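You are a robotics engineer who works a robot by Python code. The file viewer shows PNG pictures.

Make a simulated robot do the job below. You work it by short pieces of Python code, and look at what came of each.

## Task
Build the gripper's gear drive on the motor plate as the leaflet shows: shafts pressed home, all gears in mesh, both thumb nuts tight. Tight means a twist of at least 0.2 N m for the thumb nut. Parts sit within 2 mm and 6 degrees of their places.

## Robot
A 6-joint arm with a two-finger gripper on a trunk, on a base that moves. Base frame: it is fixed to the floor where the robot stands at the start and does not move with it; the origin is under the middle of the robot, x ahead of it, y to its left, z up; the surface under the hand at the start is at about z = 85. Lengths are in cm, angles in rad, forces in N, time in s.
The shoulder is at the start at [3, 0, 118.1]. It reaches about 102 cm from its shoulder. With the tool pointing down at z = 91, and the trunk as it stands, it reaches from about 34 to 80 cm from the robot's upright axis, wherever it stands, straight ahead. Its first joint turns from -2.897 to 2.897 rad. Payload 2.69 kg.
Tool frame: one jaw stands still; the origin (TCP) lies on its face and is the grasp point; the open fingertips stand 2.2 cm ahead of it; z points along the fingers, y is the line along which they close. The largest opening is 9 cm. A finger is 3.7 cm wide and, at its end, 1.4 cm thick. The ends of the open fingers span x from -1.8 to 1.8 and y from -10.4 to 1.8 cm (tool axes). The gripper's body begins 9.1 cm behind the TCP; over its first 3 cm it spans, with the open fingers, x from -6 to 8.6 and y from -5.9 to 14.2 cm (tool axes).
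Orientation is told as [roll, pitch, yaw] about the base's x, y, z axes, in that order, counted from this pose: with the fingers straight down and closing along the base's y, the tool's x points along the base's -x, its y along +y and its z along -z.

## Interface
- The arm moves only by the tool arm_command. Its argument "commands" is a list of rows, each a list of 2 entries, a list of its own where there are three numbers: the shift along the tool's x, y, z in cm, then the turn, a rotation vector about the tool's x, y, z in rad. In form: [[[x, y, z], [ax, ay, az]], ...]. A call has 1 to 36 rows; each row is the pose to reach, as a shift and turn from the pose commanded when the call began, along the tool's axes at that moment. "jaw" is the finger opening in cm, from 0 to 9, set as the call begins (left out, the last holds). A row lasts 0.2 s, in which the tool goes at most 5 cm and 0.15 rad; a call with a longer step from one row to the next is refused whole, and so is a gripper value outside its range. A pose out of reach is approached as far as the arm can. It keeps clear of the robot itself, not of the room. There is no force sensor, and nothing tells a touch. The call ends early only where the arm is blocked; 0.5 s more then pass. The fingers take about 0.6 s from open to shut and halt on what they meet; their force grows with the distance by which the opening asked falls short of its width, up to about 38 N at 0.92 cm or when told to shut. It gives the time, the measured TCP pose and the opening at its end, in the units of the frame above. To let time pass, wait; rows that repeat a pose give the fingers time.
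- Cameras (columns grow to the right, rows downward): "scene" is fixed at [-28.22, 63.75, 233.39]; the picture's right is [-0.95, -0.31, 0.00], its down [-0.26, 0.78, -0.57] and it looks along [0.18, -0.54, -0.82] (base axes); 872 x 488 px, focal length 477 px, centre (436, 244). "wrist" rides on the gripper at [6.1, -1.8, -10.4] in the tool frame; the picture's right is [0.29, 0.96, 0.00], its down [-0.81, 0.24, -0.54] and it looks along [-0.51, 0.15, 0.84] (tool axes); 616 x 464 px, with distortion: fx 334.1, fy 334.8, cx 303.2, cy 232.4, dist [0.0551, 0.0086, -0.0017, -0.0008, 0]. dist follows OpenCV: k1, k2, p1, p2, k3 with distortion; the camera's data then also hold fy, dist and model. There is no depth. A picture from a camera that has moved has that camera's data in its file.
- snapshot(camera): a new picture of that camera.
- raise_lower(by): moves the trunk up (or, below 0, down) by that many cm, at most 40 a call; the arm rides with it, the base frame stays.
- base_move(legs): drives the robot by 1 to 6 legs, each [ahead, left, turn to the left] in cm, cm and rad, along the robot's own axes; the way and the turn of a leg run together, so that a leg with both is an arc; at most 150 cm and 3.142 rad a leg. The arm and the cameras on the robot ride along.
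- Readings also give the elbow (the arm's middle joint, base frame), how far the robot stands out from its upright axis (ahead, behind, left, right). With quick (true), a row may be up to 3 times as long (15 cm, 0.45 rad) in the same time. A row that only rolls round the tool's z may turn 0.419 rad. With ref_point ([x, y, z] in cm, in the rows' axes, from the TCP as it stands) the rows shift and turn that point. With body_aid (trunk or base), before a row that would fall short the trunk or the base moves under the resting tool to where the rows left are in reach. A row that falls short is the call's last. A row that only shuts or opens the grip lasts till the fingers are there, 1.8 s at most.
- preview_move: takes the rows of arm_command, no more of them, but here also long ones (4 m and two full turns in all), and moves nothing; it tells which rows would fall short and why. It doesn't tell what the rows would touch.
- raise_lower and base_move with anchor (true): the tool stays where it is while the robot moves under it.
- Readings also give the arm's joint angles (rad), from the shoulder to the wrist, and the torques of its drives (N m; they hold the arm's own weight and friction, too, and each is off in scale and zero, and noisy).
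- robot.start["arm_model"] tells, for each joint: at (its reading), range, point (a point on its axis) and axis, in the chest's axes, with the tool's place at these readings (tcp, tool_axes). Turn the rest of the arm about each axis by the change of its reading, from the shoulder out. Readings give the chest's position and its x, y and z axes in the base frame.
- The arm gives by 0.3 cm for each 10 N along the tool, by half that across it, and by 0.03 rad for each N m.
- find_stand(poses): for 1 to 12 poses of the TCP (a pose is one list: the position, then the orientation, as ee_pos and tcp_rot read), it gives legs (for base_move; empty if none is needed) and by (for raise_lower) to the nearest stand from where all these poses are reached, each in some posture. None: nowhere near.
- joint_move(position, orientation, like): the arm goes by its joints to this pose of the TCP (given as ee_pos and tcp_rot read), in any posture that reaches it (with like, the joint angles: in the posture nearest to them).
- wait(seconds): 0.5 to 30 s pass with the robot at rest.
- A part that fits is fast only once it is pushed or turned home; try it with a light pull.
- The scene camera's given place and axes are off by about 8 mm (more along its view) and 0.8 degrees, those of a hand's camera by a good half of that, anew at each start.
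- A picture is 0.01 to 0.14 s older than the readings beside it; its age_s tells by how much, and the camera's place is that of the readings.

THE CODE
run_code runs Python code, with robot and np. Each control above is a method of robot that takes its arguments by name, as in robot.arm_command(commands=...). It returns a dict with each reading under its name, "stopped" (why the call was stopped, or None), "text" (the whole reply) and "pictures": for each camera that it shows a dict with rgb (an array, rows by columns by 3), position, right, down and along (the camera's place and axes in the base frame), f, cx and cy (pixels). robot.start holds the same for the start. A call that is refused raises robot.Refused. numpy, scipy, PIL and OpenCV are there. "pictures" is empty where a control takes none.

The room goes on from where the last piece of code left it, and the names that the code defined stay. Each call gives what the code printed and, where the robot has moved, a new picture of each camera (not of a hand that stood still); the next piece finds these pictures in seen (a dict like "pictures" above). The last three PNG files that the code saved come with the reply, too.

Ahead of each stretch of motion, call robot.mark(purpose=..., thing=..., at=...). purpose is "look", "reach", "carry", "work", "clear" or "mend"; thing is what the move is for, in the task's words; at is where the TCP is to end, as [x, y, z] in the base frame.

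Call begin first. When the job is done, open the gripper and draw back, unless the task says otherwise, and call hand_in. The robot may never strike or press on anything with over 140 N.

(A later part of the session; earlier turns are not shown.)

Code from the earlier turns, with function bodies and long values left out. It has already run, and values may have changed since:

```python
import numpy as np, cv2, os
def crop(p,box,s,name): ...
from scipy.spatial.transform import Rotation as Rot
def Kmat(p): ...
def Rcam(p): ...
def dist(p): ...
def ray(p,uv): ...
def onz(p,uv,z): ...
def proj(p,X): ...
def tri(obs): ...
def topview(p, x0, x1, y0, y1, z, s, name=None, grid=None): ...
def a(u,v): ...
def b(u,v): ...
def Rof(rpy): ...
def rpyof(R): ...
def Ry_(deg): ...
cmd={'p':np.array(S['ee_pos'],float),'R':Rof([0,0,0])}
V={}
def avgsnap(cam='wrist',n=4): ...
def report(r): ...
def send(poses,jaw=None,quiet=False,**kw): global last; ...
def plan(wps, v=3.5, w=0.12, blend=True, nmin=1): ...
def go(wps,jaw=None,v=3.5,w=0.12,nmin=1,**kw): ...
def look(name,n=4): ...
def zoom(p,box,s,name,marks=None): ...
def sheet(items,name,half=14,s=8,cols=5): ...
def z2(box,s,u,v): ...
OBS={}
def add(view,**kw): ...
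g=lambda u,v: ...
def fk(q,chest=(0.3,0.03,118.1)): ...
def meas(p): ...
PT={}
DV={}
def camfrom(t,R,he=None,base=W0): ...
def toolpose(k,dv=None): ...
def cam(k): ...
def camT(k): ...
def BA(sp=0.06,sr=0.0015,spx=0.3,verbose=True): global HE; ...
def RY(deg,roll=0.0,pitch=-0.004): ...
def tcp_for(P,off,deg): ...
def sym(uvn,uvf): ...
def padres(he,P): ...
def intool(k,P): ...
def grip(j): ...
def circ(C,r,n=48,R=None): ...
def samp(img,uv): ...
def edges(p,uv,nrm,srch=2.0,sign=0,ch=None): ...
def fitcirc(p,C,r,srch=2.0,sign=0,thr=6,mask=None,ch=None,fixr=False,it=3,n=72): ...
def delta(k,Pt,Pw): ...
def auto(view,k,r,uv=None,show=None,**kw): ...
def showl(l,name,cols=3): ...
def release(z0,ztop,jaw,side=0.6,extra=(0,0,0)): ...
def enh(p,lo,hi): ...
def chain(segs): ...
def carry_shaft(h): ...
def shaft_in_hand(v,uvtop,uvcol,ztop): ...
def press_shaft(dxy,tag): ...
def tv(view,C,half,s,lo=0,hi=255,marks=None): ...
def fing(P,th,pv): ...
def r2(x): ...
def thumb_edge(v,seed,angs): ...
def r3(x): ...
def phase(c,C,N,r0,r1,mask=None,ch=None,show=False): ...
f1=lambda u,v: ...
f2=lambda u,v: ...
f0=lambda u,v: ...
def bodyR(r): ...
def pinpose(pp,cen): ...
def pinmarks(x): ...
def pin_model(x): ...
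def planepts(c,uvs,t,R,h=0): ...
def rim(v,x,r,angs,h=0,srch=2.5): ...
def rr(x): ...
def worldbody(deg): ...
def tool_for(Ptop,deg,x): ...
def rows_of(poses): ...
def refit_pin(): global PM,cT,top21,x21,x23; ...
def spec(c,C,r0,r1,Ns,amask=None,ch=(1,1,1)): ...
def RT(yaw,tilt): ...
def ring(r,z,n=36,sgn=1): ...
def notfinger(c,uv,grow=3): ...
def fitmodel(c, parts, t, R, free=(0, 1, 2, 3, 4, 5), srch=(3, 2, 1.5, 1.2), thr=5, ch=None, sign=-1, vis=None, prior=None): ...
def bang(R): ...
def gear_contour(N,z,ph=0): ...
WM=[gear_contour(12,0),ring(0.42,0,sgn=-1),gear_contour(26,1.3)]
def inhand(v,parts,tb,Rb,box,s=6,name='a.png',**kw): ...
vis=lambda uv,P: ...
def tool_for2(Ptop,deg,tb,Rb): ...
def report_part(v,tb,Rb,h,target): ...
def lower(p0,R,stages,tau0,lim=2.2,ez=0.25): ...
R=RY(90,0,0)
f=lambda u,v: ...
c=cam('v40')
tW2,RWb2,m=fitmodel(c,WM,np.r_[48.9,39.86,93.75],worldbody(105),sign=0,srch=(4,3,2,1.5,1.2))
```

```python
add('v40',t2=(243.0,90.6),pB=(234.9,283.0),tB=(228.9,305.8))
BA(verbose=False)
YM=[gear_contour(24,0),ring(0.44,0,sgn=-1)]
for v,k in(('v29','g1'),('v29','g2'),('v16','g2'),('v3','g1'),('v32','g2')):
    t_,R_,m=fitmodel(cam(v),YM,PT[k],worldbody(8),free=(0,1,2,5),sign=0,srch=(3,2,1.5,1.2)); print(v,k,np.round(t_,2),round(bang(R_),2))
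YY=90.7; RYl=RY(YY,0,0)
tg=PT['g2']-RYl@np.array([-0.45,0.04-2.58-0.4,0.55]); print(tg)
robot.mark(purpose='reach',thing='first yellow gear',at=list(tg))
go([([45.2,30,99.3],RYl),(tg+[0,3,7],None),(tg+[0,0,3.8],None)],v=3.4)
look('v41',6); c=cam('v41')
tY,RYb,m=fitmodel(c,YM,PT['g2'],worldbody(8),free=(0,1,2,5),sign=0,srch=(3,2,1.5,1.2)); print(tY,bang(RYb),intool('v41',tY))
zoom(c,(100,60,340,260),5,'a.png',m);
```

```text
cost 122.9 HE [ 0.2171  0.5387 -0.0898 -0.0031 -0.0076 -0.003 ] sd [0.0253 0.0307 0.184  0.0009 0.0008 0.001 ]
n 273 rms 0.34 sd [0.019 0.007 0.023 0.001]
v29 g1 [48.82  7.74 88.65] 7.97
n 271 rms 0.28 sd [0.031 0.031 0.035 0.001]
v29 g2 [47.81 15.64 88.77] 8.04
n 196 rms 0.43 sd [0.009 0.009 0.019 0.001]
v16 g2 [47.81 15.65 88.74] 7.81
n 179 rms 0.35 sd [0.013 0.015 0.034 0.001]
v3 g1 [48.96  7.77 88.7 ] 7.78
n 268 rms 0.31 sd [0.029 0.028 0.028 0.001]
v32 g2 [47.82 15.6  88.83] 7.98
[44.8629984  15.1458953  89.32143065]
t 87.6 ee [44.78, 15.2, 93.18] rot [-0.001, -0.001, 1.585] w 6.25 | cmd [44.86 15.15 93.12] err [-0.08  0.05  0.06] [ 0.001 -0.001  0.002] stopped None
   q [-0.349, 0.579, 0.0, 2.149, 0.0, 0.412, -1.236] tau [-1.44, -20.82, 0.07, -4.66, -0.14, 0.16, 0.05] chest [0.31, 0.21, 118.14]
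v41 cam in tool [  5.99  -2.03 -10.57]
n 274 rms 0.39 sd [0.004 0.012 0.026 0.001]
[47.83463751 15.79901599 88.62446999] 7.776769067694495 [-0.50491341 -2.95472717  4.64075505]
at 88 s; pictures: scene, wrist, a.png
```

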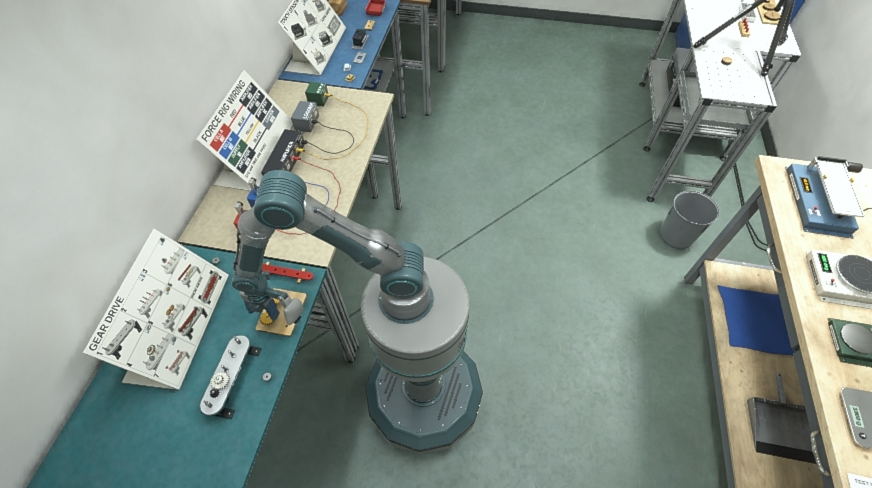

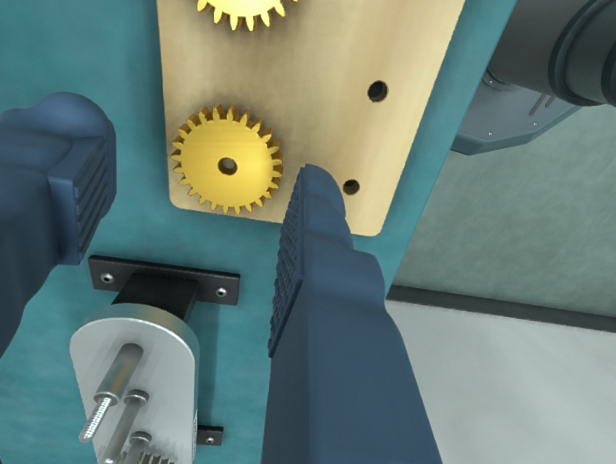

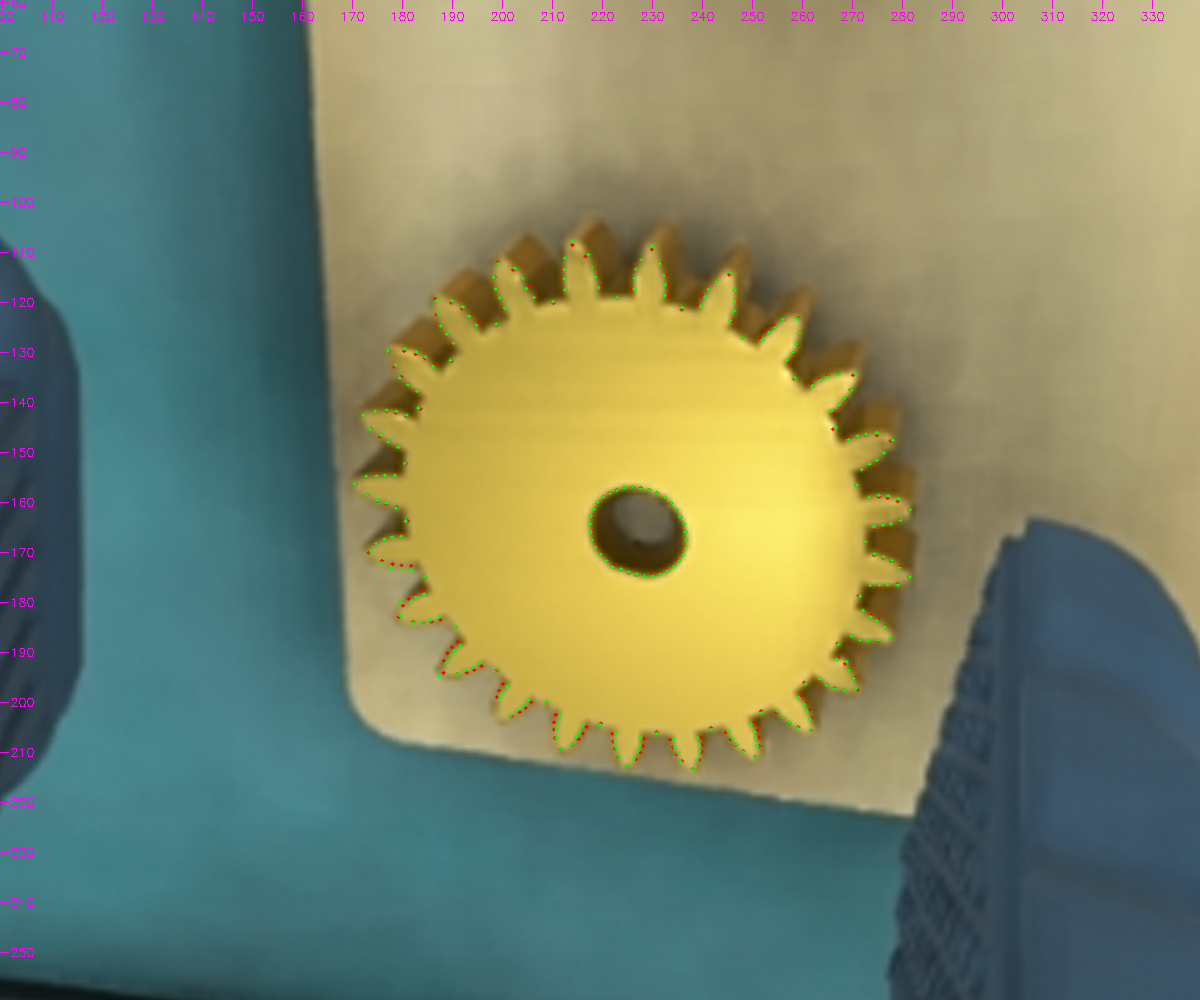

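```python
def grasp_yellow(v,tY,RYb,tag):
    t_,R_=toolpose(v); tin=R_.T@(tY-t_); want=np.array([-0.45,0.04-2.57-0.05,0.5])
    tg=cmd['p']+R_@(tin-want); R=cmd['R']; y=R[:,1]; print('tg',tg)
    send([(tg+y*0.37+[0,0,3.1],R),(tg+y*0.37+[0,0,1.9],R),(tg+y*0.33+[0,0,0.9],R),(tg+y*0.22+[0,0,0.3],R),(tg+y*0.08+[0,0,0.05],R),(tg,R)])
    look(tag+'a',4)
    return inhand(tag+'a',YM,want,R_.T@RYb,(130,100,330,280),s=5,sign=0,srch=(5,4,3,2,1.5,1.2),name='b.png')
tb,Rb=grasp_yellow('v41',tY,RYb,'v42')
```

```text
tg [45.23714774 15.20624751 88.98069905]
t 89.0 ee [45.27, 15.3, 89.12] rot [0.001, 0.001, 1.585] w 6.25 | cmd [45.24 15.21 88.98] err [0.03 0.09 0.14] [-0.001  0.001  0.002] stopped None
   q [-0.347, 0.681, 0.0, 2.128, -0.003, 0.332, -1.234] tau [-1.39, -21.47, -0.05, -4.09, -0.16, -0.1, 0.05] chest [0.32, 0.21, 118.14]
v42a cam in tool [  6.15  -1.9  -10.37]
n 259 rms 0.43 sd [0.013 0.004 0.02  0.004 0.004 0.002]
v42a in tool [-0.425 -2.57   0.396] tiltx,tilty,spin [  0.12  -1.06 -97.02]
at 89 s; pictures: scene, wrist, b.png
```

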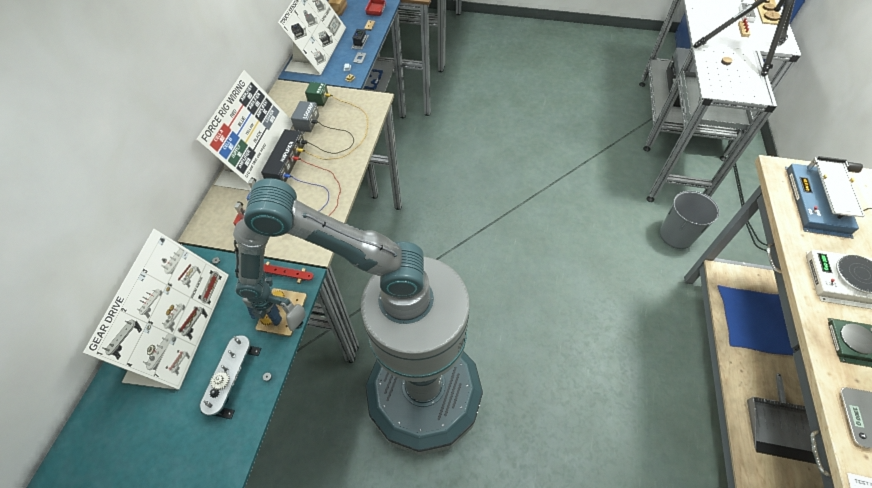

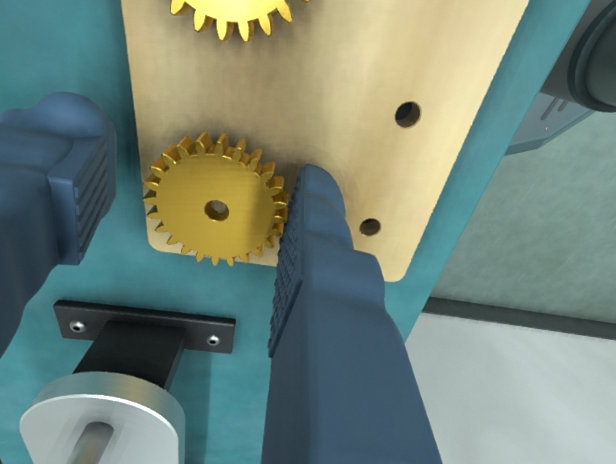

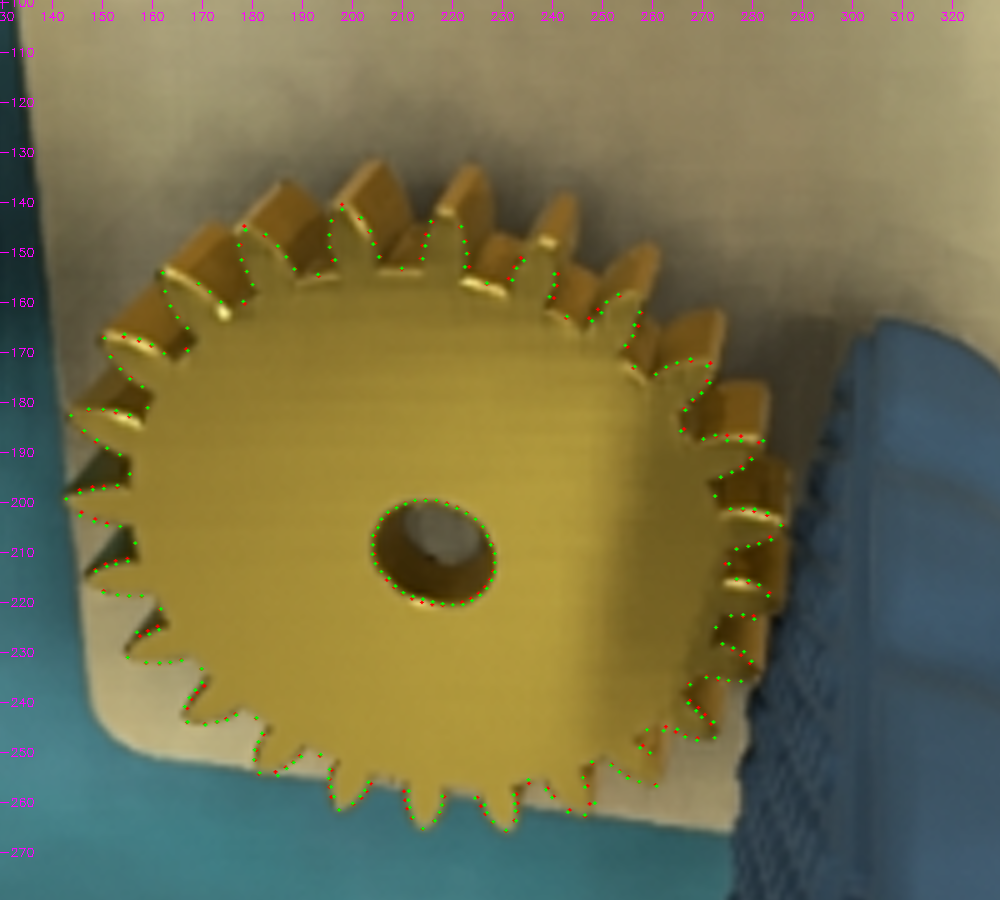

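```python
send([(cmd['p']+[0,0,0.17],cmd['R'])])
grip(0)
robot.mark(purpose='carry',thing='first yellow gear',at=[46.8,35.6,94.3])
p0=cmd['p'].copy()
send([(p0+[0,0,dz],cmd['R']) for dz in(0.3,0.9,1.7,2.5,3.1)])
look('v43',8); tb,Rb=inhand('v43',YM,tb+[0,0.05,0.17],Rb,(130,100,330,280),s=5,sign=0,srch=(4,3,2,1.5,1.2))
```

```text
t 89.7 ee [45.31, 15.23, 89.26] rot [-0.001, 0.001, 1.585] w 6.25 | cmd [45.24 15.21 89.15] err [0.07 0.02 0.11] [-0.001 -0.001  0.002] stopped None
   q [-0.347, 0.677, 0.0, 2.128, -0.002, 0.335, -1.236] tau [-1.47, -22.14, 0.06, -4.4, -0.17, 0.03, 0.05] chest [0.32, 0.2, 118.14]
t 90.7 ee [45.34, 15.26, 89.24] rot [0.001, 0.004, 1.582] w 5.05 | cmd [45.24 15.21 89.15] err [0.1  0.05 0.09] [-0.004  0.001 -0.001] stopped None
   q [-0.349, 0.677, 0.0, 2.124, -0.01, 0.34, -1.222] tau [-1.76, -21.5, 0.06, -3.9, 0.08, -0.03, -0.03] chest [0.32, 0.18, 118.14]
t 92.1 ee [45.33, 15.19, 92.46] rot [0.002, 0.002, 1.585] w 5.05 | cmd [45.24 15.21 92.25] err [ 0.09 -0.02  0.21] [-0.002  0.002  0.002] stopped None
   q [-0.346, 0.606, 0.0, 2.131, -0.005, 0.407, -1.234] tau [-0.84, -21.5, 0.02, -4.85, -0.17, 0.1, 0.06] chest [0.32, 0.2, 118.14]
v43 cam in tool [  6.11  -1.88 -10.35]
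n 258 rms 0.44 sd [0.014 0.004 0.022 0.004 0.004 0.002]
v43 in tool [-0.455 -2.542  0.592] tiltx,tilty,spin [ -0.28  -1.05 -97.54]
at 92 s; pictures: scene, wrist, a.png
```

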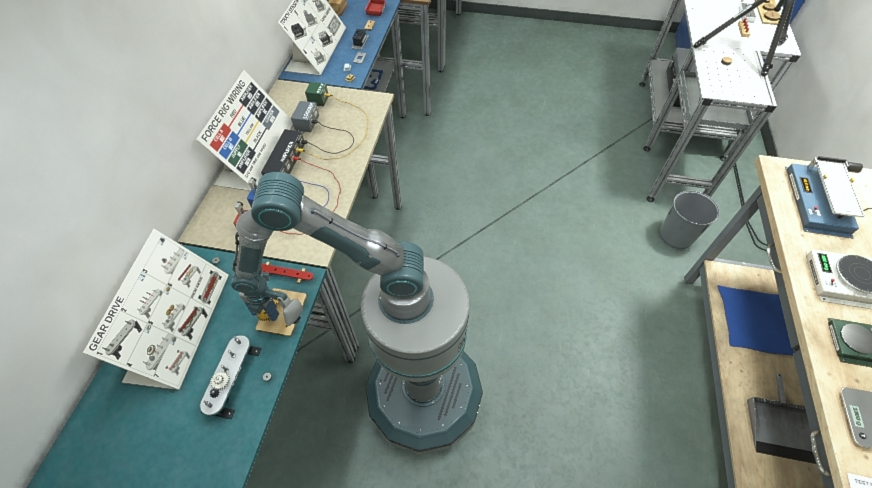

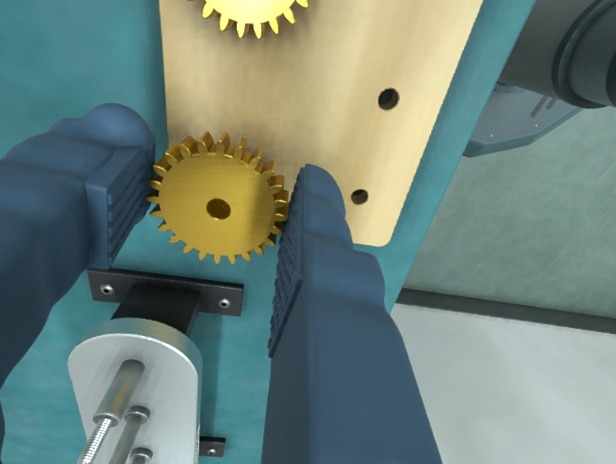

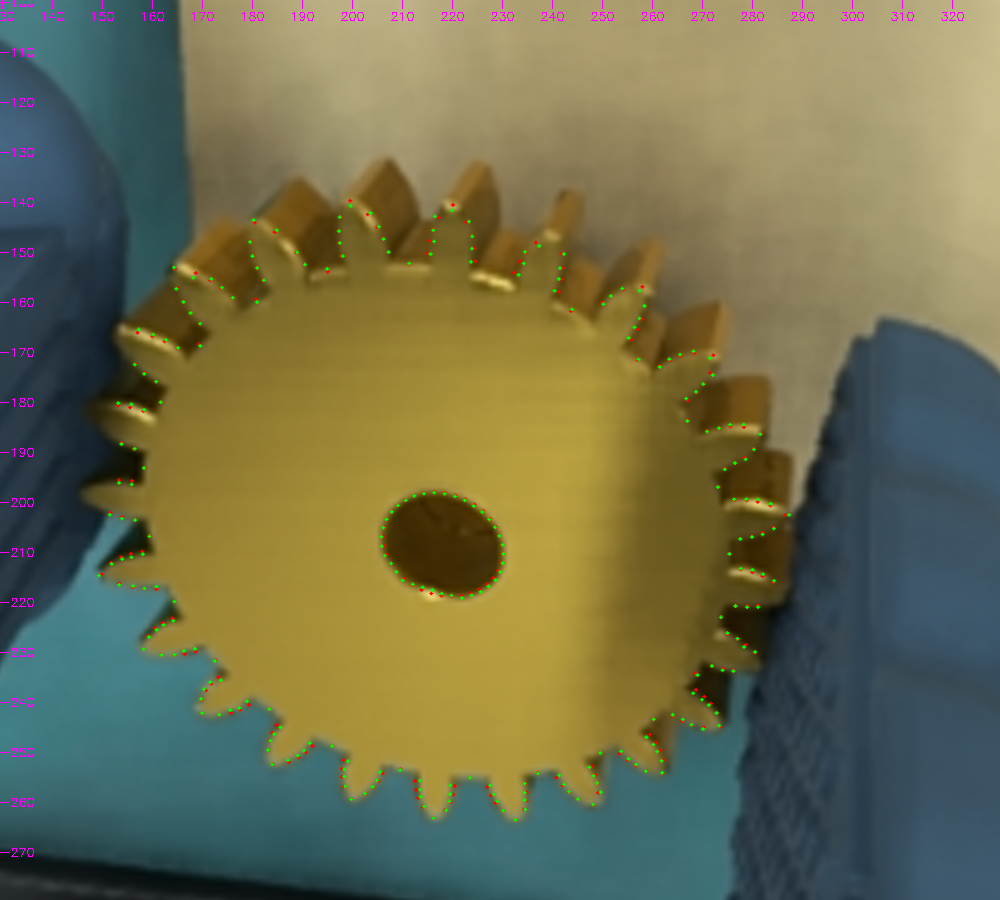

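```python
def soften(Rb):
    e=Rot.from_matrix(Rb).as_euler('XYZ'); e[1]*=0.4; return Rot.from_euler('XYZ',e).as_matrix()
Rb=soften(Rb); BY=10.6
t1,R1=tool_for2(PT['t2']+[0,0,2.25+0.7],BY,tb,Rb); print(t1,np.degrees(rpyof(R1)))
p0=cmd['p'].copy()
go([(p0+[0,1.5,5.5],None),([46.3,25,100.4],R1),(t1+[-0.2,-2.5,1.9],None),(t1+[0,-0.2,1.0],None),(t1,None)],v=3.0)
look('v44',8); c=cam('v44')
zoom(c,(130,0,360,350),3.5,'a.png',[proj(c,[PT[k] for k in('t1','t2','t3','pB','tB')])]);
```

```text
[47.01335541 35.62997515 98.3427777 ] [-0.2760019   0.41993559 93.05949719]
t 94.6 ee [47.11, 35.69, 98.35] rot [-0.003, 0.011, 1.621] w 5.05 | cmd [47.01 35.63 98.34] err [0.1  0.06 0.01] [-0.0038  0.0016 -0.0032] stopped None
   q [-0.686, 0.668, 0.0, 1.735, -0.016, 0.738, -0.925] tau [-0.66, -25.98, 0.06, -7.06, -0.02, 0.01, -0.01] chest [0.38, 0.25, 118.03]
v44 cam in tool [  6.05  -1.88 -10.5 ]
at 95 s; pictures: scene, wrist, a.png
```

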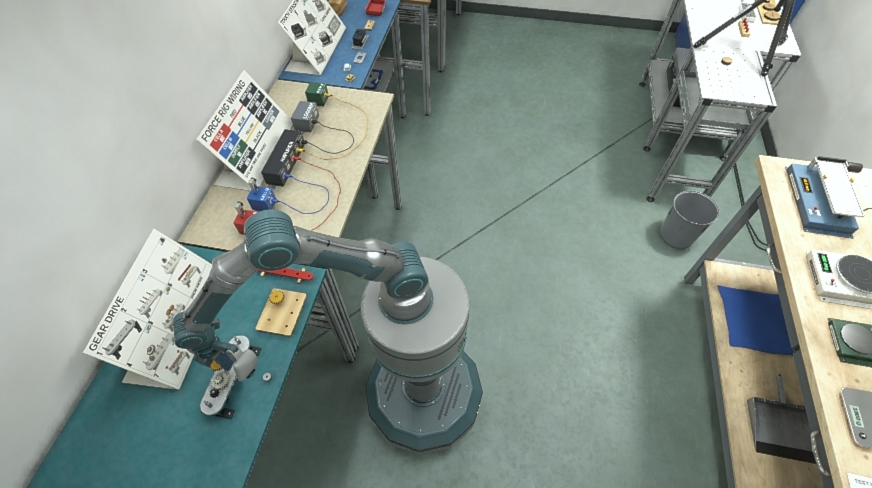

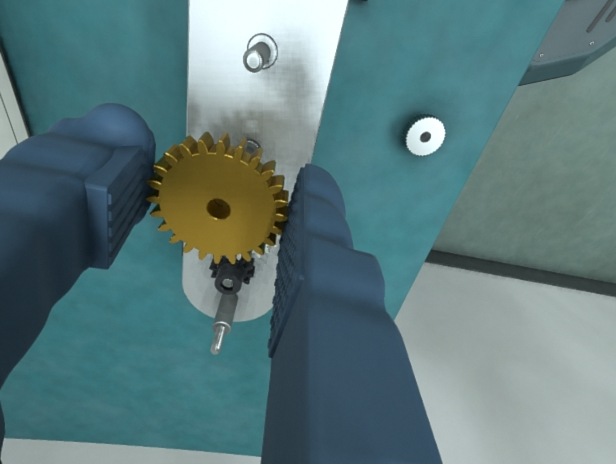

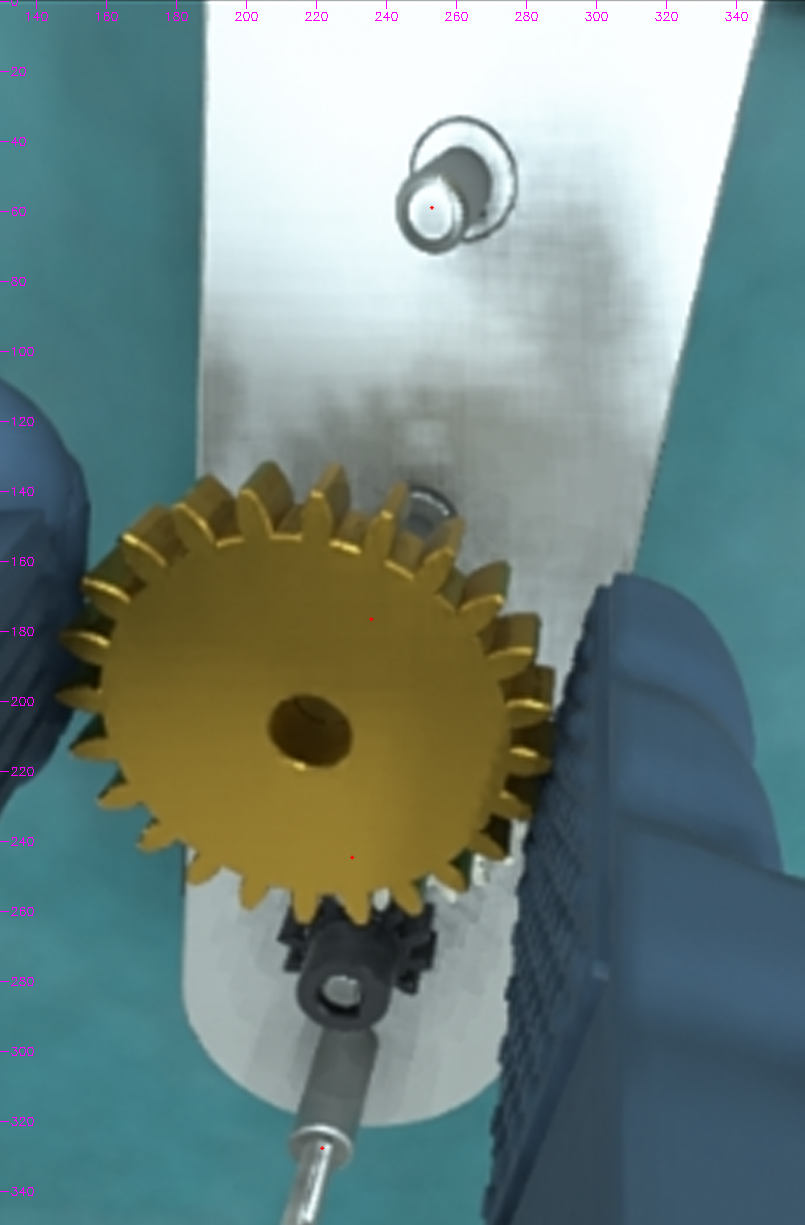

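```python
f=lambda u,v:z2((130,0),3.5,u,v)
add('v44',t1=f(431,213),pB=f(321,1148),tB=(215.0,350.6)); auto('v44','nut1',0.34,sign=1,srch=3)
sheet([(k,V['v44'],OBS[('v44',k)]) for k in('t1','pB','tB','nut1')],'c.png',half=16,s=10,cols=4)
BA(verbose=False); c=cam('v44')
for k in('pB','tB','t1','t2','h1','h2','nut1','mb'): print(k,np.round(PT[k],2),np.round(proj(c,PT[k])[0]-OBS.get(('v44',k),np.nan),1))
tb2,Rb2=inhand('v44',YM,tb,Rb,(130,100,330,280),s=5,sign=0,srch=(2,1.5,1.2),name=None)
d=report_part('v44',tb2,soften(Rb2),2.25,PT['t2'])
```

```text
v44 nut1 r 0.345 n 72 sd 0.007 uv [425.  136.7] off [0.04 0.03 0.  ]
cost 125.8 HE [ 0.2164  0.5384 -0.0908 -0.0031 -0.0074 -0.003 ] sd [0.0252 0.0306 0.184  0.0009 0.0008 0.0009]
pB [47.95 47.1  93.91] [ 0.1 -0.3]
tB [47.95 47.11 95.72] [0.  0.4]
t1 [49.99 31.46 94.81] [-0.1 -0.1]
t2 [49.53 36.22 94.81] [nan nan]
h1 [50.   31.43 91.14] [nan nan]
h2 [49.37 36.22 91.14] [nan nan]
nut1 [38.74 33.06 86.53] [0.  0.2]
mb [48.39 43.65 91.46] [nan nan]
n 249 rms 0.4 sd [0.015 0.004 0.023 0.004 0.004 0.001]
v44 in tool [-0.419 -2.532  0.535] tiltx,tilty,spin [ -0.41  -1.02 -97.57]
DV [-0.004 -0.047  0.055  0.     0.     0.   ] axis [-0.0039 -0.0039 -1.    ] ang 10.49 bottom [49.643 36.204 95.671] delta [-0.112  0.013 -0.864]
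at 95 s; pictures: c.png
```

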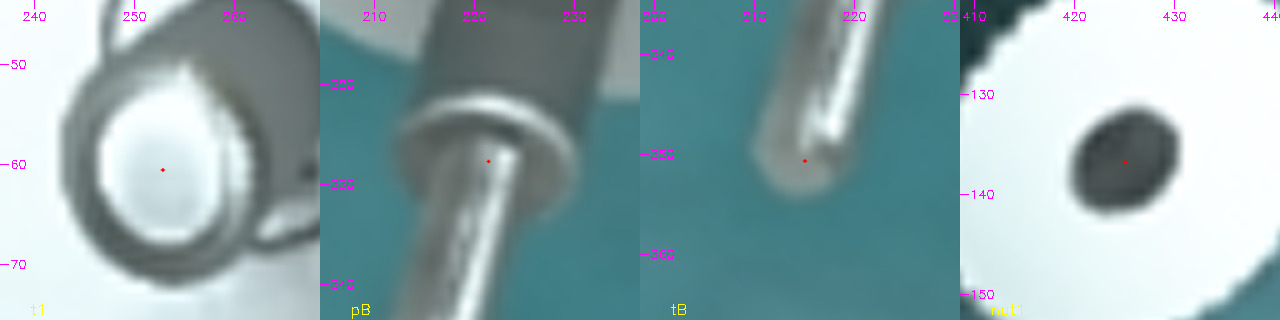

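```python
tb=(tb+tb2)/2
def lower2(pts,R,tau0,lim=2.2,ez=0.35):
    r=send([(np.array(p,float),R) for p in pts])
    ok=not(r['joint torques'][1]-tau0>lim or r['ee_pos'][2]-cmd['p'][2]>ez)
    if not ok: print('resistance')
    return ok
p0=cmd['p']+[d[0],d[1],0]; R=cmd['R']
ok=lower2([p0+[0,0,-dz] for dz in(0.4,0.8,1.2,1.55)],R,-26.2)
if ok: ok=lower2([p0+[dx,0,-dz] for dx,dz in((-0.06,2.1),(-0.12,2.7),(-0.15,3.2),(-0.15,3.6),(-0.15,3.95))],R,-26.4)
look('v45',6); c=cam('v45')
tb2,Rb2=inhand('v45',YM,tb,Rb,(130,100,330,330),s=5,sign=0,srch=(3,2,1.5,1.2))
```

```text
t 95.8 ee [46.83, 35.74, 96.74] rot [-0.003, 0.01, 1.621] w 5.05 | cmd [46.9  35.64 96.79] err [-0.07  0.1  -0.05] [-0.0028  0.0017 -0.0032] stopped None
   q [-0.688, 0.693, 0.0, 1.745, -0.016, 0.703, -0.923] tau [-0.7, -25.83, 0.07, -6.68, -0.02, 0.06, -0.01] chest [0.37, 0.22, 118.03]
t 97.4 ee [46.78, 35.77, 94.48] rot [-0.005, 0.01, 1.621] w 5.05 | cmd [46.75 35.64 94.39] err [0.03 0.13 0.09] [-0.0027 -0.0003 -0.0032] stopped None
   q [-0.689, 0.731, 0.0, 1.751, -0.017, 0.658, -0.918] tau [-2.03, -26.4, 0.17, -6.3, -0.02, 0.3, 0.02] chest [0.39, 0.22, 118.03]
v45 cam in tool [  6.05  -1.9  -10.37]
n 233 rms 0.47 sd [0.015 0.004 0.023 0.004 0.004 0.002]
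v45 in tool [-0.418 -2.536  0.537] tiltx,tilty,spin [ -0.36  -1.05 -97.57]
at 97 s; pictures: scene, wrist, a.png
```

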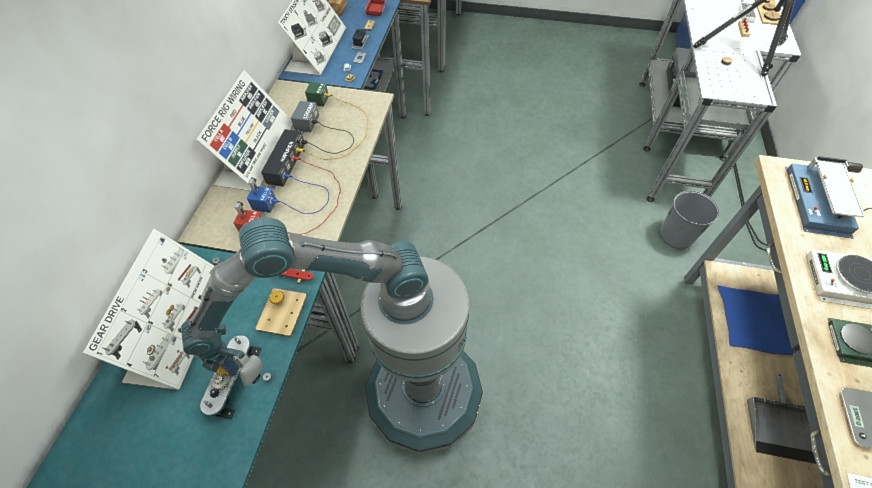

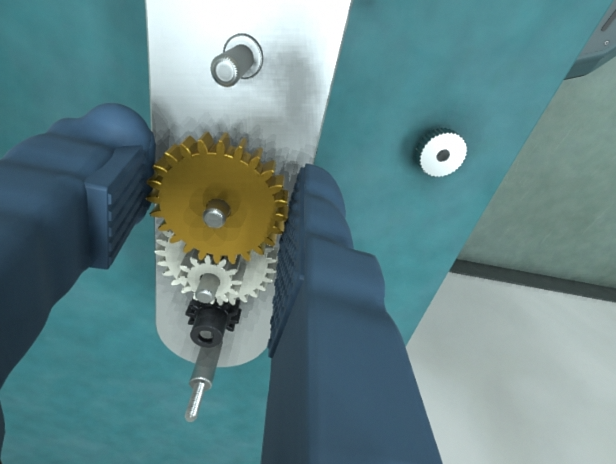

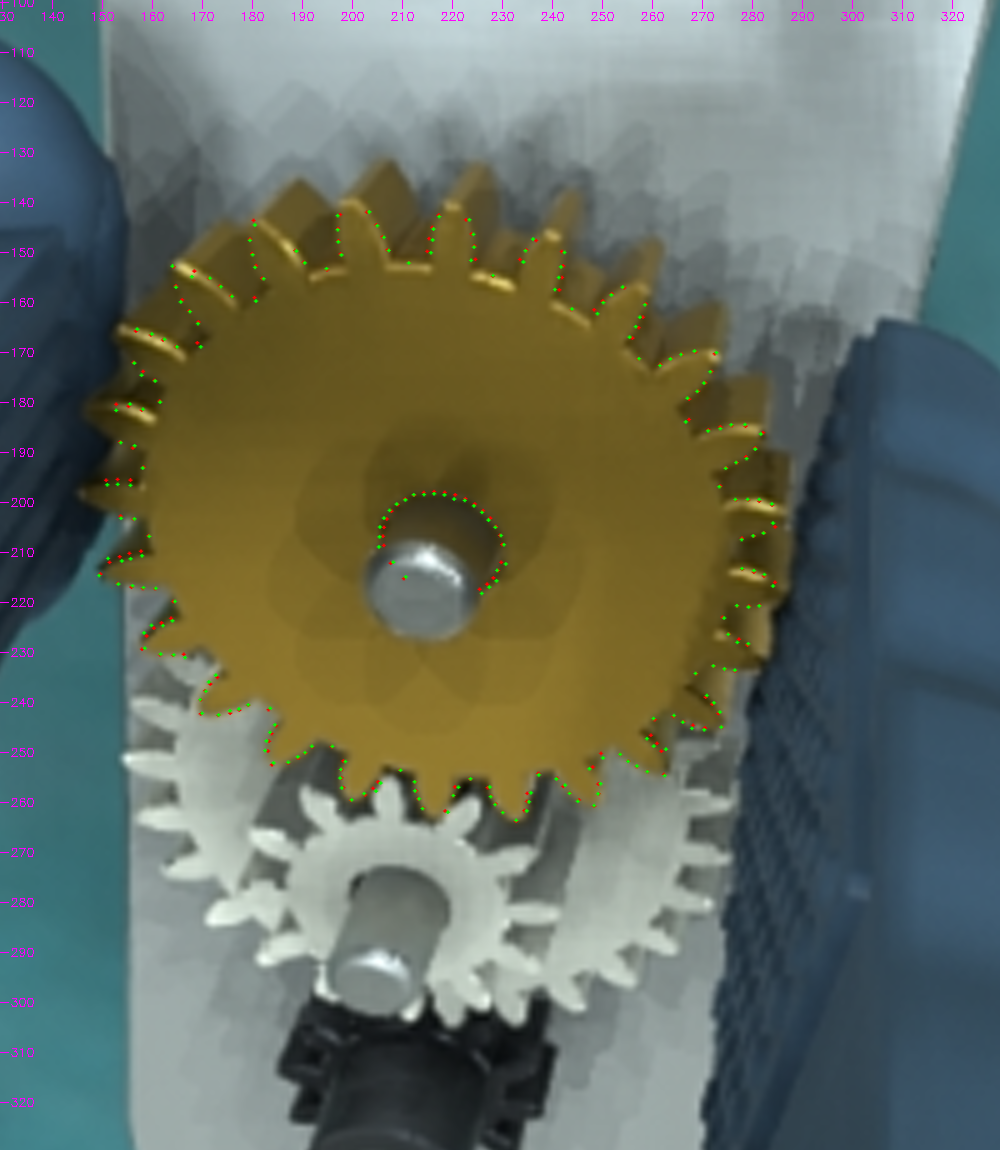

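```python
f=lambda u,v:z2((130,100),5,u,v)
add('v45',t1=(224.5,70.0),pB=(202.0,383.0),tB=(190.3,418.0)); auto('v45','nut1',0.34,sign=1,srch=3)
sheet([(k,V['v45'],OBS[('v45',k)]) for k in('t1','pB','tB','nut1')],'c.png',half=16,s=10,cols=4)
BA(verbose=False); c=cam('v45')
for k in('pB','tB','t1','nut1'): print(k,np.round(PT[k],2),np.round(proj(c,PT[k])[0]-OBS.get(('v45',k),np.nan),1))
print('t2 now',onz(c,f(415,603),PT['t2'][2]),PT['h2'],'t3 now',onz(c,f(373,988),PT['t2'][2]),PT['h3'])
d=report_part('v45',tb2,soften(Rb2),2.25,np.r_[PT['h2'][:2],PT['h2'][2]+0.28])
```

```text
v45 nut1 r 0.352 n 72 sd 0.008 uv [442.7 155.2] off [-0.01  0.09  0.  ]
cost 133.0 HE [ 0.2196  0.5381 -0.0828 -0.0031 -0.0075 -0.0029] sd [0.0251 0.0304 0.1837 0.0009 0.0008 0.0009]
pB [47.95 47.1  93.9 ] [-1.1  0.2]
tB [47.95 47.11 95.71] [ 0.4 -0.2]
t1 [49.99 31.46 94.8 ] [0. 0.]
nut1 [38.74 33.07 86.52] [ 0.2 -0.1]
t2 now [49.3720255  36.26546005 94.79829035] [49.37257871 36.22722559 91.13352926] t3 now [48.95260371 39.98406293 94.79829035] [48.8978154  39.84429868 91.13376625]
DV [ 0.023 -0.075  0.006 -0.001  0.    -0.   ] axis [-0.0015 -0.003  -1.    ] ang 10.43 bottom [49.36  36.255 91.694] delta [ 0.013 -0.028 -0.28 ]
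at 97 s; pictures: c.png
```

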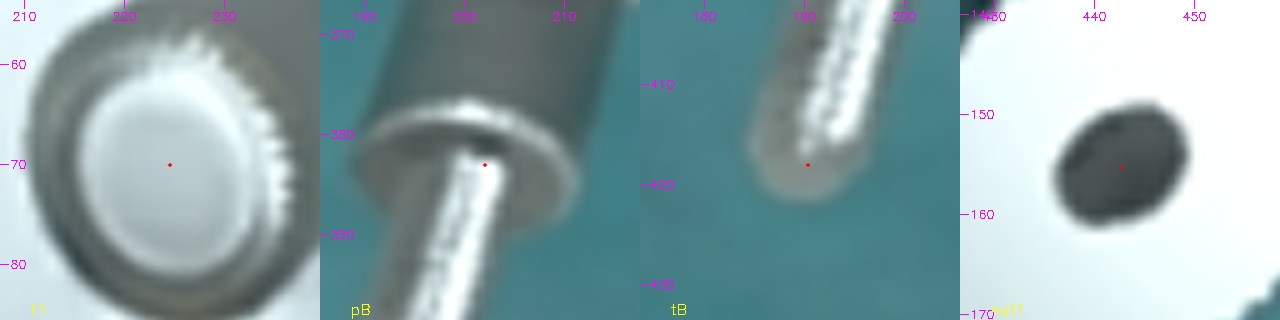

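```python
add('v45',pB=(200.2,383.5),tB=(190.0,417.8))
p0=cmd['p'].copy(); R=cmd['R']
r=send([(p0+[0,-0.02,-dz],R) for dz in(0.2,0.4)])
robot.mark(purpose='clear',thing='first yellow gear',at=[46.3,35,99])
def soft_release(w,wopen,ztop,extra=(0,0,0),dz=0.08,side=0.5):
    R=cmd['R']; y=np.r_[R[:2,1],0]; p=cmd['p']+[0,0,dz]+y*0.04
    send([(p,R)],jaw=w+0.03,quiet=True)
    ps=[(p+y*0.05,R),(p+y*0.1,R),(p+y*0.25,R),(p+y*side*0.85+[0,0,0.4],R)]
    n=max(2,int(np.ceil((ztop-p[2])/1.8)))
    for i in range(1,n+1): ps.append((p+y*side+np.array([0,0,0.4+(ztop-p[2]-0.4)*i/n])+np.array(extra)*(i/n)**3,R))
    return send(ps,jaw=wopen)
soft_release(5.1,6.3,99.0,extra=(0,-0.8,0))
look('v46',8); c=cam('v46')
auto('v46','nut1',0.34,sign=1,srch=3)
zoom(c,(150,0,330,360),3.5,'a.png',[proj(c,[PT[k] for k in('t1','pB','tB')]),(proj(c,[np.r_[PT[k][:2],PT['t1'][2]] for k in('h1','h2','h3')]),(0,0,255))]);
```

```text
t 98.1 ee [46.76, 35.71, 94.14] rot [-0.005, 0.01, 1.621] w 5.05 | cmd [46.75 35.62 93.99] err [0.01 0.09 0.15] [-0.0027 -0.0003 -0.0032] stopped None
   q [-0.688, 0.738, 0.0, 1.749, -0.016, 0.653, -0.922] tau [-0.51, -25.88, -0.05, -6.11, -0.25, -0.01, 0.04] chest [0.37, 0.22, 118.03]
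t 101.2 ee [46.22, 34.82, 99.28] rot [-0.001, 0.01, 1.621] w 6.22 | cmd [46.21 34.79 99.  ] err [0.01 0.03 0.28] [-0.0029  0.0037 -0.0032] stopped None
   q [-0.682, 0.635, 0.0, 1.775, -0.014, 0.731, -0.93] tau [-1.06, -23.62, 0.01, -6.87, -0.15, 0.17, 0.03] chest [0.25, 0.21, 118.05]
v46 cam in tool [  6.15  -1.86 -10.25]
v46 nut1 r 0.349 n 72 sd 0.008 uv [403.3 142. ] off [-0.03  0.05  0.  ]
at 101 s; pictures: scene, wrist, a.png
```

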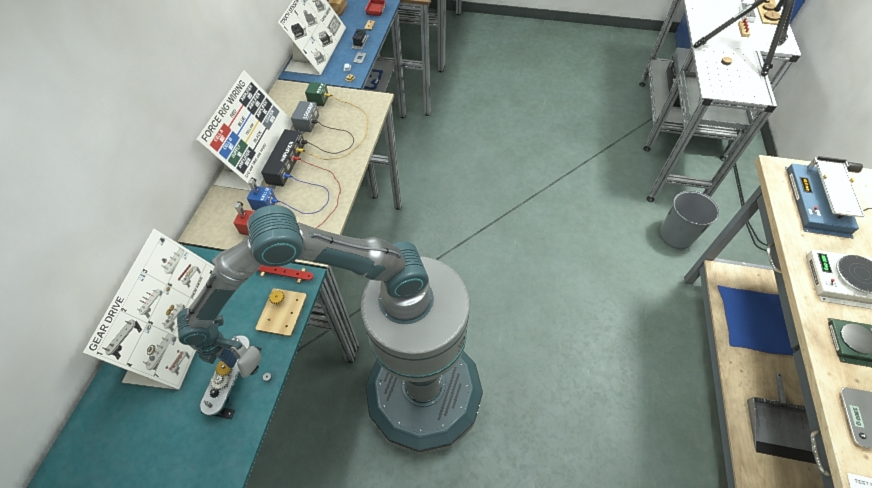

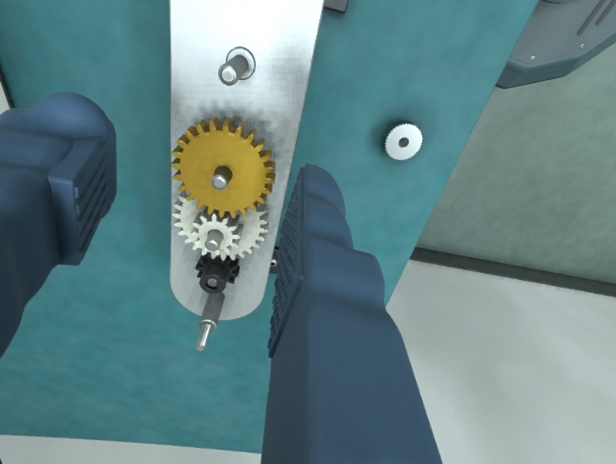

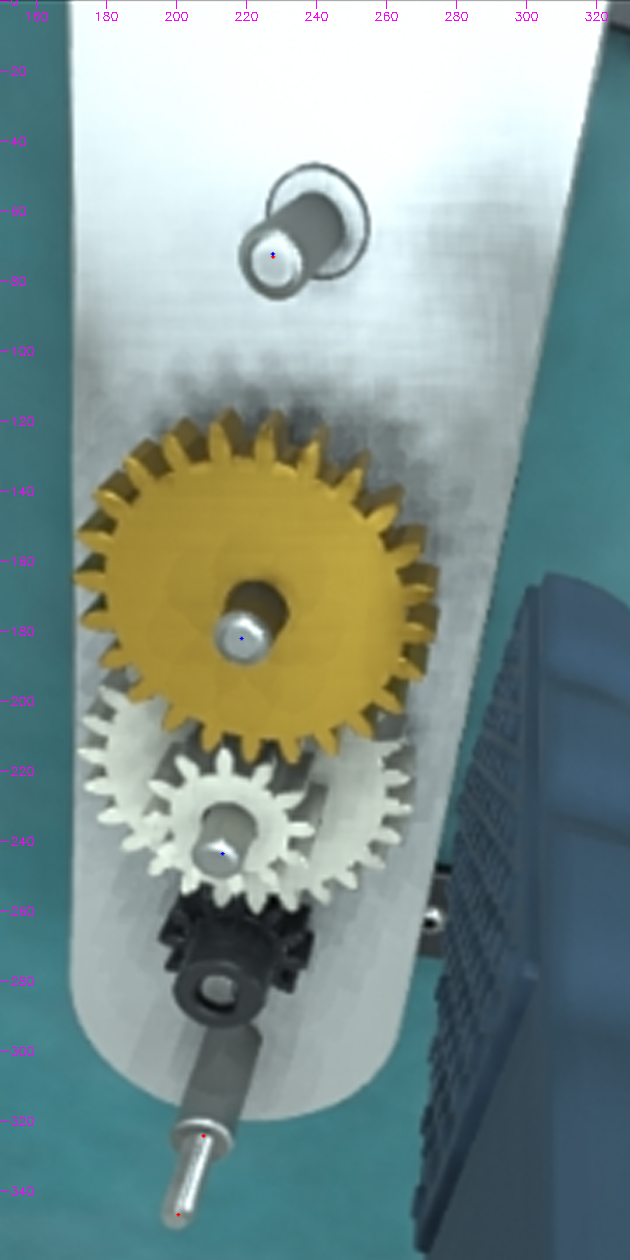

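```python
f=lambda u,v:z2((150,0),3.5,u,v)
add('v46',t1=f(272,261),pB=f(202,1137),tB=f(176,1220))
BA(verbose=False); c=cam('v46'); print(DV['v46'])
tY1,RY1,m=fitmodel(c,[gear_contour(24,0)],np.r_[PT['h2'][:2],93.7],worldbody(10.5),free=(0,1,2,5),sign=0,srch=(3,2,1.5,1.2)); print(tY1,bang(RY1))
print('t2',onz(c,f(240,640),PT['t1'][2]),'t3',onz(c,f(217,858),PT['t1'][2]),PT['h2'],PT['h3'],PT['t1'],PT['h1'])
tg=PT['g1']-RYl@np.array([-0.45,0.04-2.58-0.4,0.55]); print(tg)
robot.mark(purpose='reach',thing='second yellow gear',at=list(tg))
go([([45.6,25,99.6],RYl),(tg+[0,4,7.5],None),(tg+[0,0,3.8],None)],v=3.6)
look('v47',6); c=cam('v47')
tY,RYb,m=fitmodel(c,YM,PT['g1'],worldbody(8),free=(0,1,2,5),sign=0,srch=(4,3,2,1.5,1.2)); print(tY,bang(RYb),intool('v47',tY))
zoom(c,(100,60,340,260),4,'a.png',m);
```

```text
cost 131.1 HE [ 0.2189  0.5376 -0.0811 -0.0031 -0.0074 -0.0029] sd [0.025  0.0304 0.1836 0.0009 0.0008 0.0009]
[ 3.89382716e-03 -3.38846781e-02 -5.10955211e-02 -1.86669473e-04
 -8.43045920e-05  3.79075053e-04]
n 232 rms 0.38 sd [0.005 0.016 0.032 0.001]
[49.37491831 36.20687663 93.65560259] 9.86451608931505
t2 [49.37777893 36.20072361 94.79756057] t3 [48.94983669 39.88540434 94.79756057] [49.37265323 36.22832225 91.13241194] [48.89776682 39.84581373 91.13258453] [49.98308572 31.46652331 94.79756057] [49.99648847 31.4338677  91.12867835]
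[45.98577444  7.21831019 89.31893563]
t 104.3 ee [46.13, 7.31, 93.18] rot [0.0, 0.001, 1.584] w 6.22 | cmd [45.99  7.22 93.12] err [0.14 0.09 0.06] [-0.001 -0.     0.001] stopped None
   q [-0.168, 0.572, 0.0, 2.173, -0.003, 0.394, -1.415] tau [-1.33, -19.8, 0.03, -4.54, -0.16, 0.15, 0.05] chest [0.36, -0.08, 118.16]
v47 cam in tool [  6.15  -1.85 -10.33]
n 276 rms 0.4 sd [0.004 0.012 0.026 0.001]
[48.93964027  7.8492587  88.5994857 ] 7.809732249570669 [-0.53355426 -2.7983852   4.54413643]
at 104 s; pictures: scene, wrist, a.png
```

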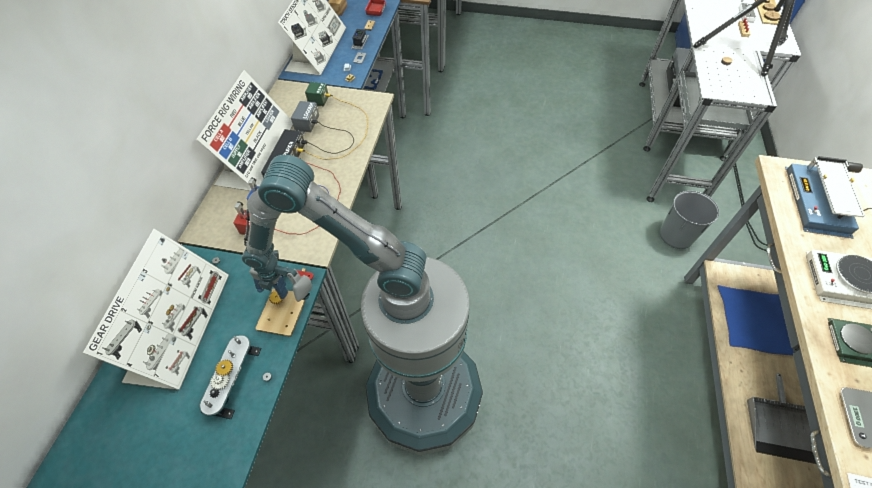

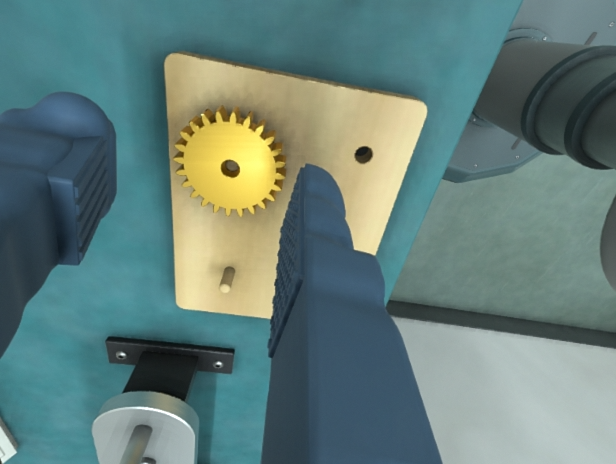

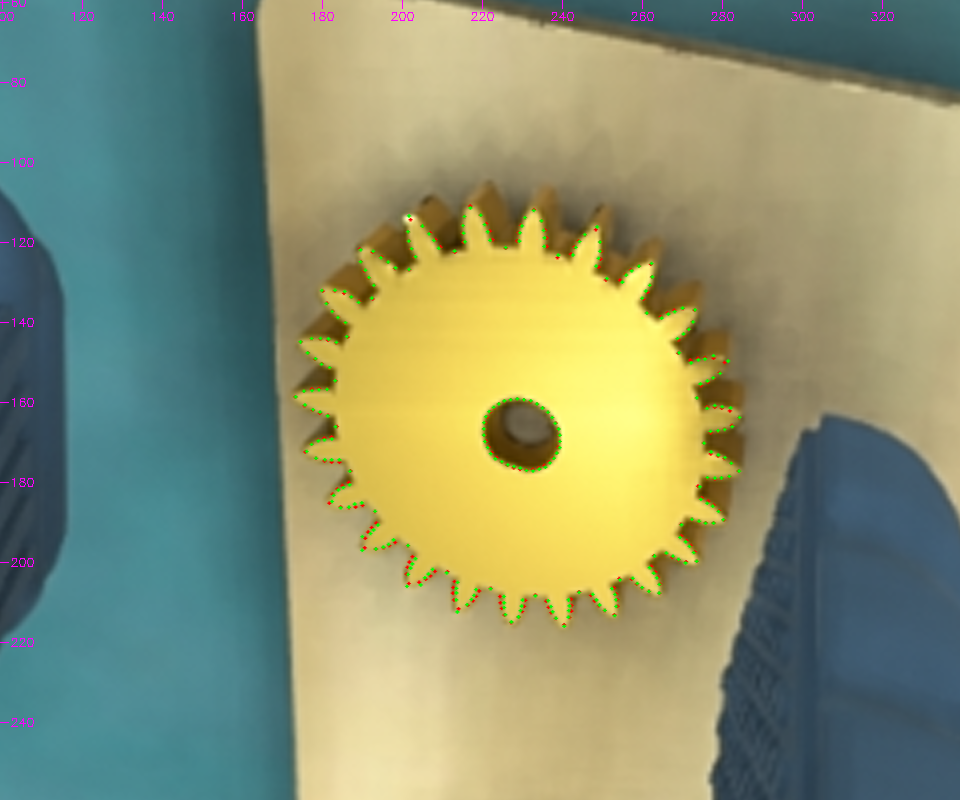

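```python
t_,R_=toolpose('v47'); tin=R_.T@(tY-t_); want=np.array([-0.45,0.04-2.57-0.06,0.6])
tg=cmd['p']+R_@(tin-want); R=cmd['R']; y=R[:,1]; print('tg',tg)
send([(tg+y*0.3+[0,0,3.1],R),(tg+y*0.35+[0,0,1.9],R),(tg+y*0.33+[0,0,0.9],R),(tg+y*0.22+[0,0,0.3],R),(tg+y*0.08+[0,0,0.05],R),(tg,R)])
look('v48',4); tb,Rb=inhand('v48',YM,want,R_.T@RYb,(130,100,330,280),s=5,sign=0,srch=(5,4,3,2,1.5,1.2),name='b.png')
if abs(tb[1]+2.6)<0.13 and 0.35<tb[2]<0.75:
    grip(0)
    robot.mark(purpose='carry',thing='second yellow gear',at=[47.4,30.8,94.2])
    p0=cmd['p'].copy()
    send([(p0+[0,0,dz],cmd['R']) for dz in(0.3,0.9,1.7,2.5,3.1)])
    look('v49',8); tb,Rb=inhand('v49',YM,np.r_[tb[0],-2.54,tb[2]],Rb,(130,100,330,280),s=5,sign=0,srch=(4,3,2,1.5,1.2))
```

```text
tg [46.19347056  7.29775773 89.17467799]
t 105.8 ee [46.18, 7.31, 89.14] rot [0.0, 0.003, 1.587] w 6.22 | cmd [46.19  7.3  89.17] err [-0.01  0.01 -0.03] [-0.003 -0.     0.004] stopped None
   q [-0.168, 0.665, 0.0, 2.162, -0.003, 0.312, -1.414] tau [-1.31, -21.11, 0.11, -3.66, -0.06, 0.07, 0.03] chest [0.37, -0.08, 118.16]
v48 cam in tool [  6.14  -1.76 -10.48]
n 268 rms 0.44 sd [0.013 0.004 0.022 0.004 0.004 0.002]
v48 in tool [-0.44  -2.715  0.522] tiltx,tilty,spin [  0.24  -1.09 -96.93]
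t 106.9 ee [46.22, 7.35, 89.15] rot [0.004, 0.001, 1.585] w 5.04 | cmd [46.19  7.3  89.17] err [ 0.03  0.05 -0.02] [-0.0011  0.004   0.002 ] stopped None
   q [-0.169, 0.667, 0.0, 2.159, -0.005, 0.316, -1.41] tau [-1.25, -21.16, 0.12, -3.49, -0.02, 0.12, -0.04] chest [0.37, -0.08, 118.16]
t 108.3 ee [46.27, 7.29, 92.43] rot [0.006, 0.001, 1.585] w 5.04 | cmd [46.19  7.3  92.27] err [ 0.08 -0.01  0.16] [-0.0011  0.006   0.002 ] stopped None
   q [-0.168, 0.592, 0.0, 2.166, -0.003, 0.387, -1.414] tau [-1.37, -20.63, -0.09, -4.46, -0.15, 0.11, 0.05] chest [0.36, -0.09, 118.16]
v49 cam in tool [  6.09  -1.77 -10.49]
n 254 rms 0.39 sd [0.013 0.004 0.021 0.004 0.003 0.001]
v49 in tool [-0.419 -2.537  0.522] tiltx,tilty,spin [ -0.35  -0.98 -97.28]
at 108 s; pictures: scene, wrist, b.png, a.png
```

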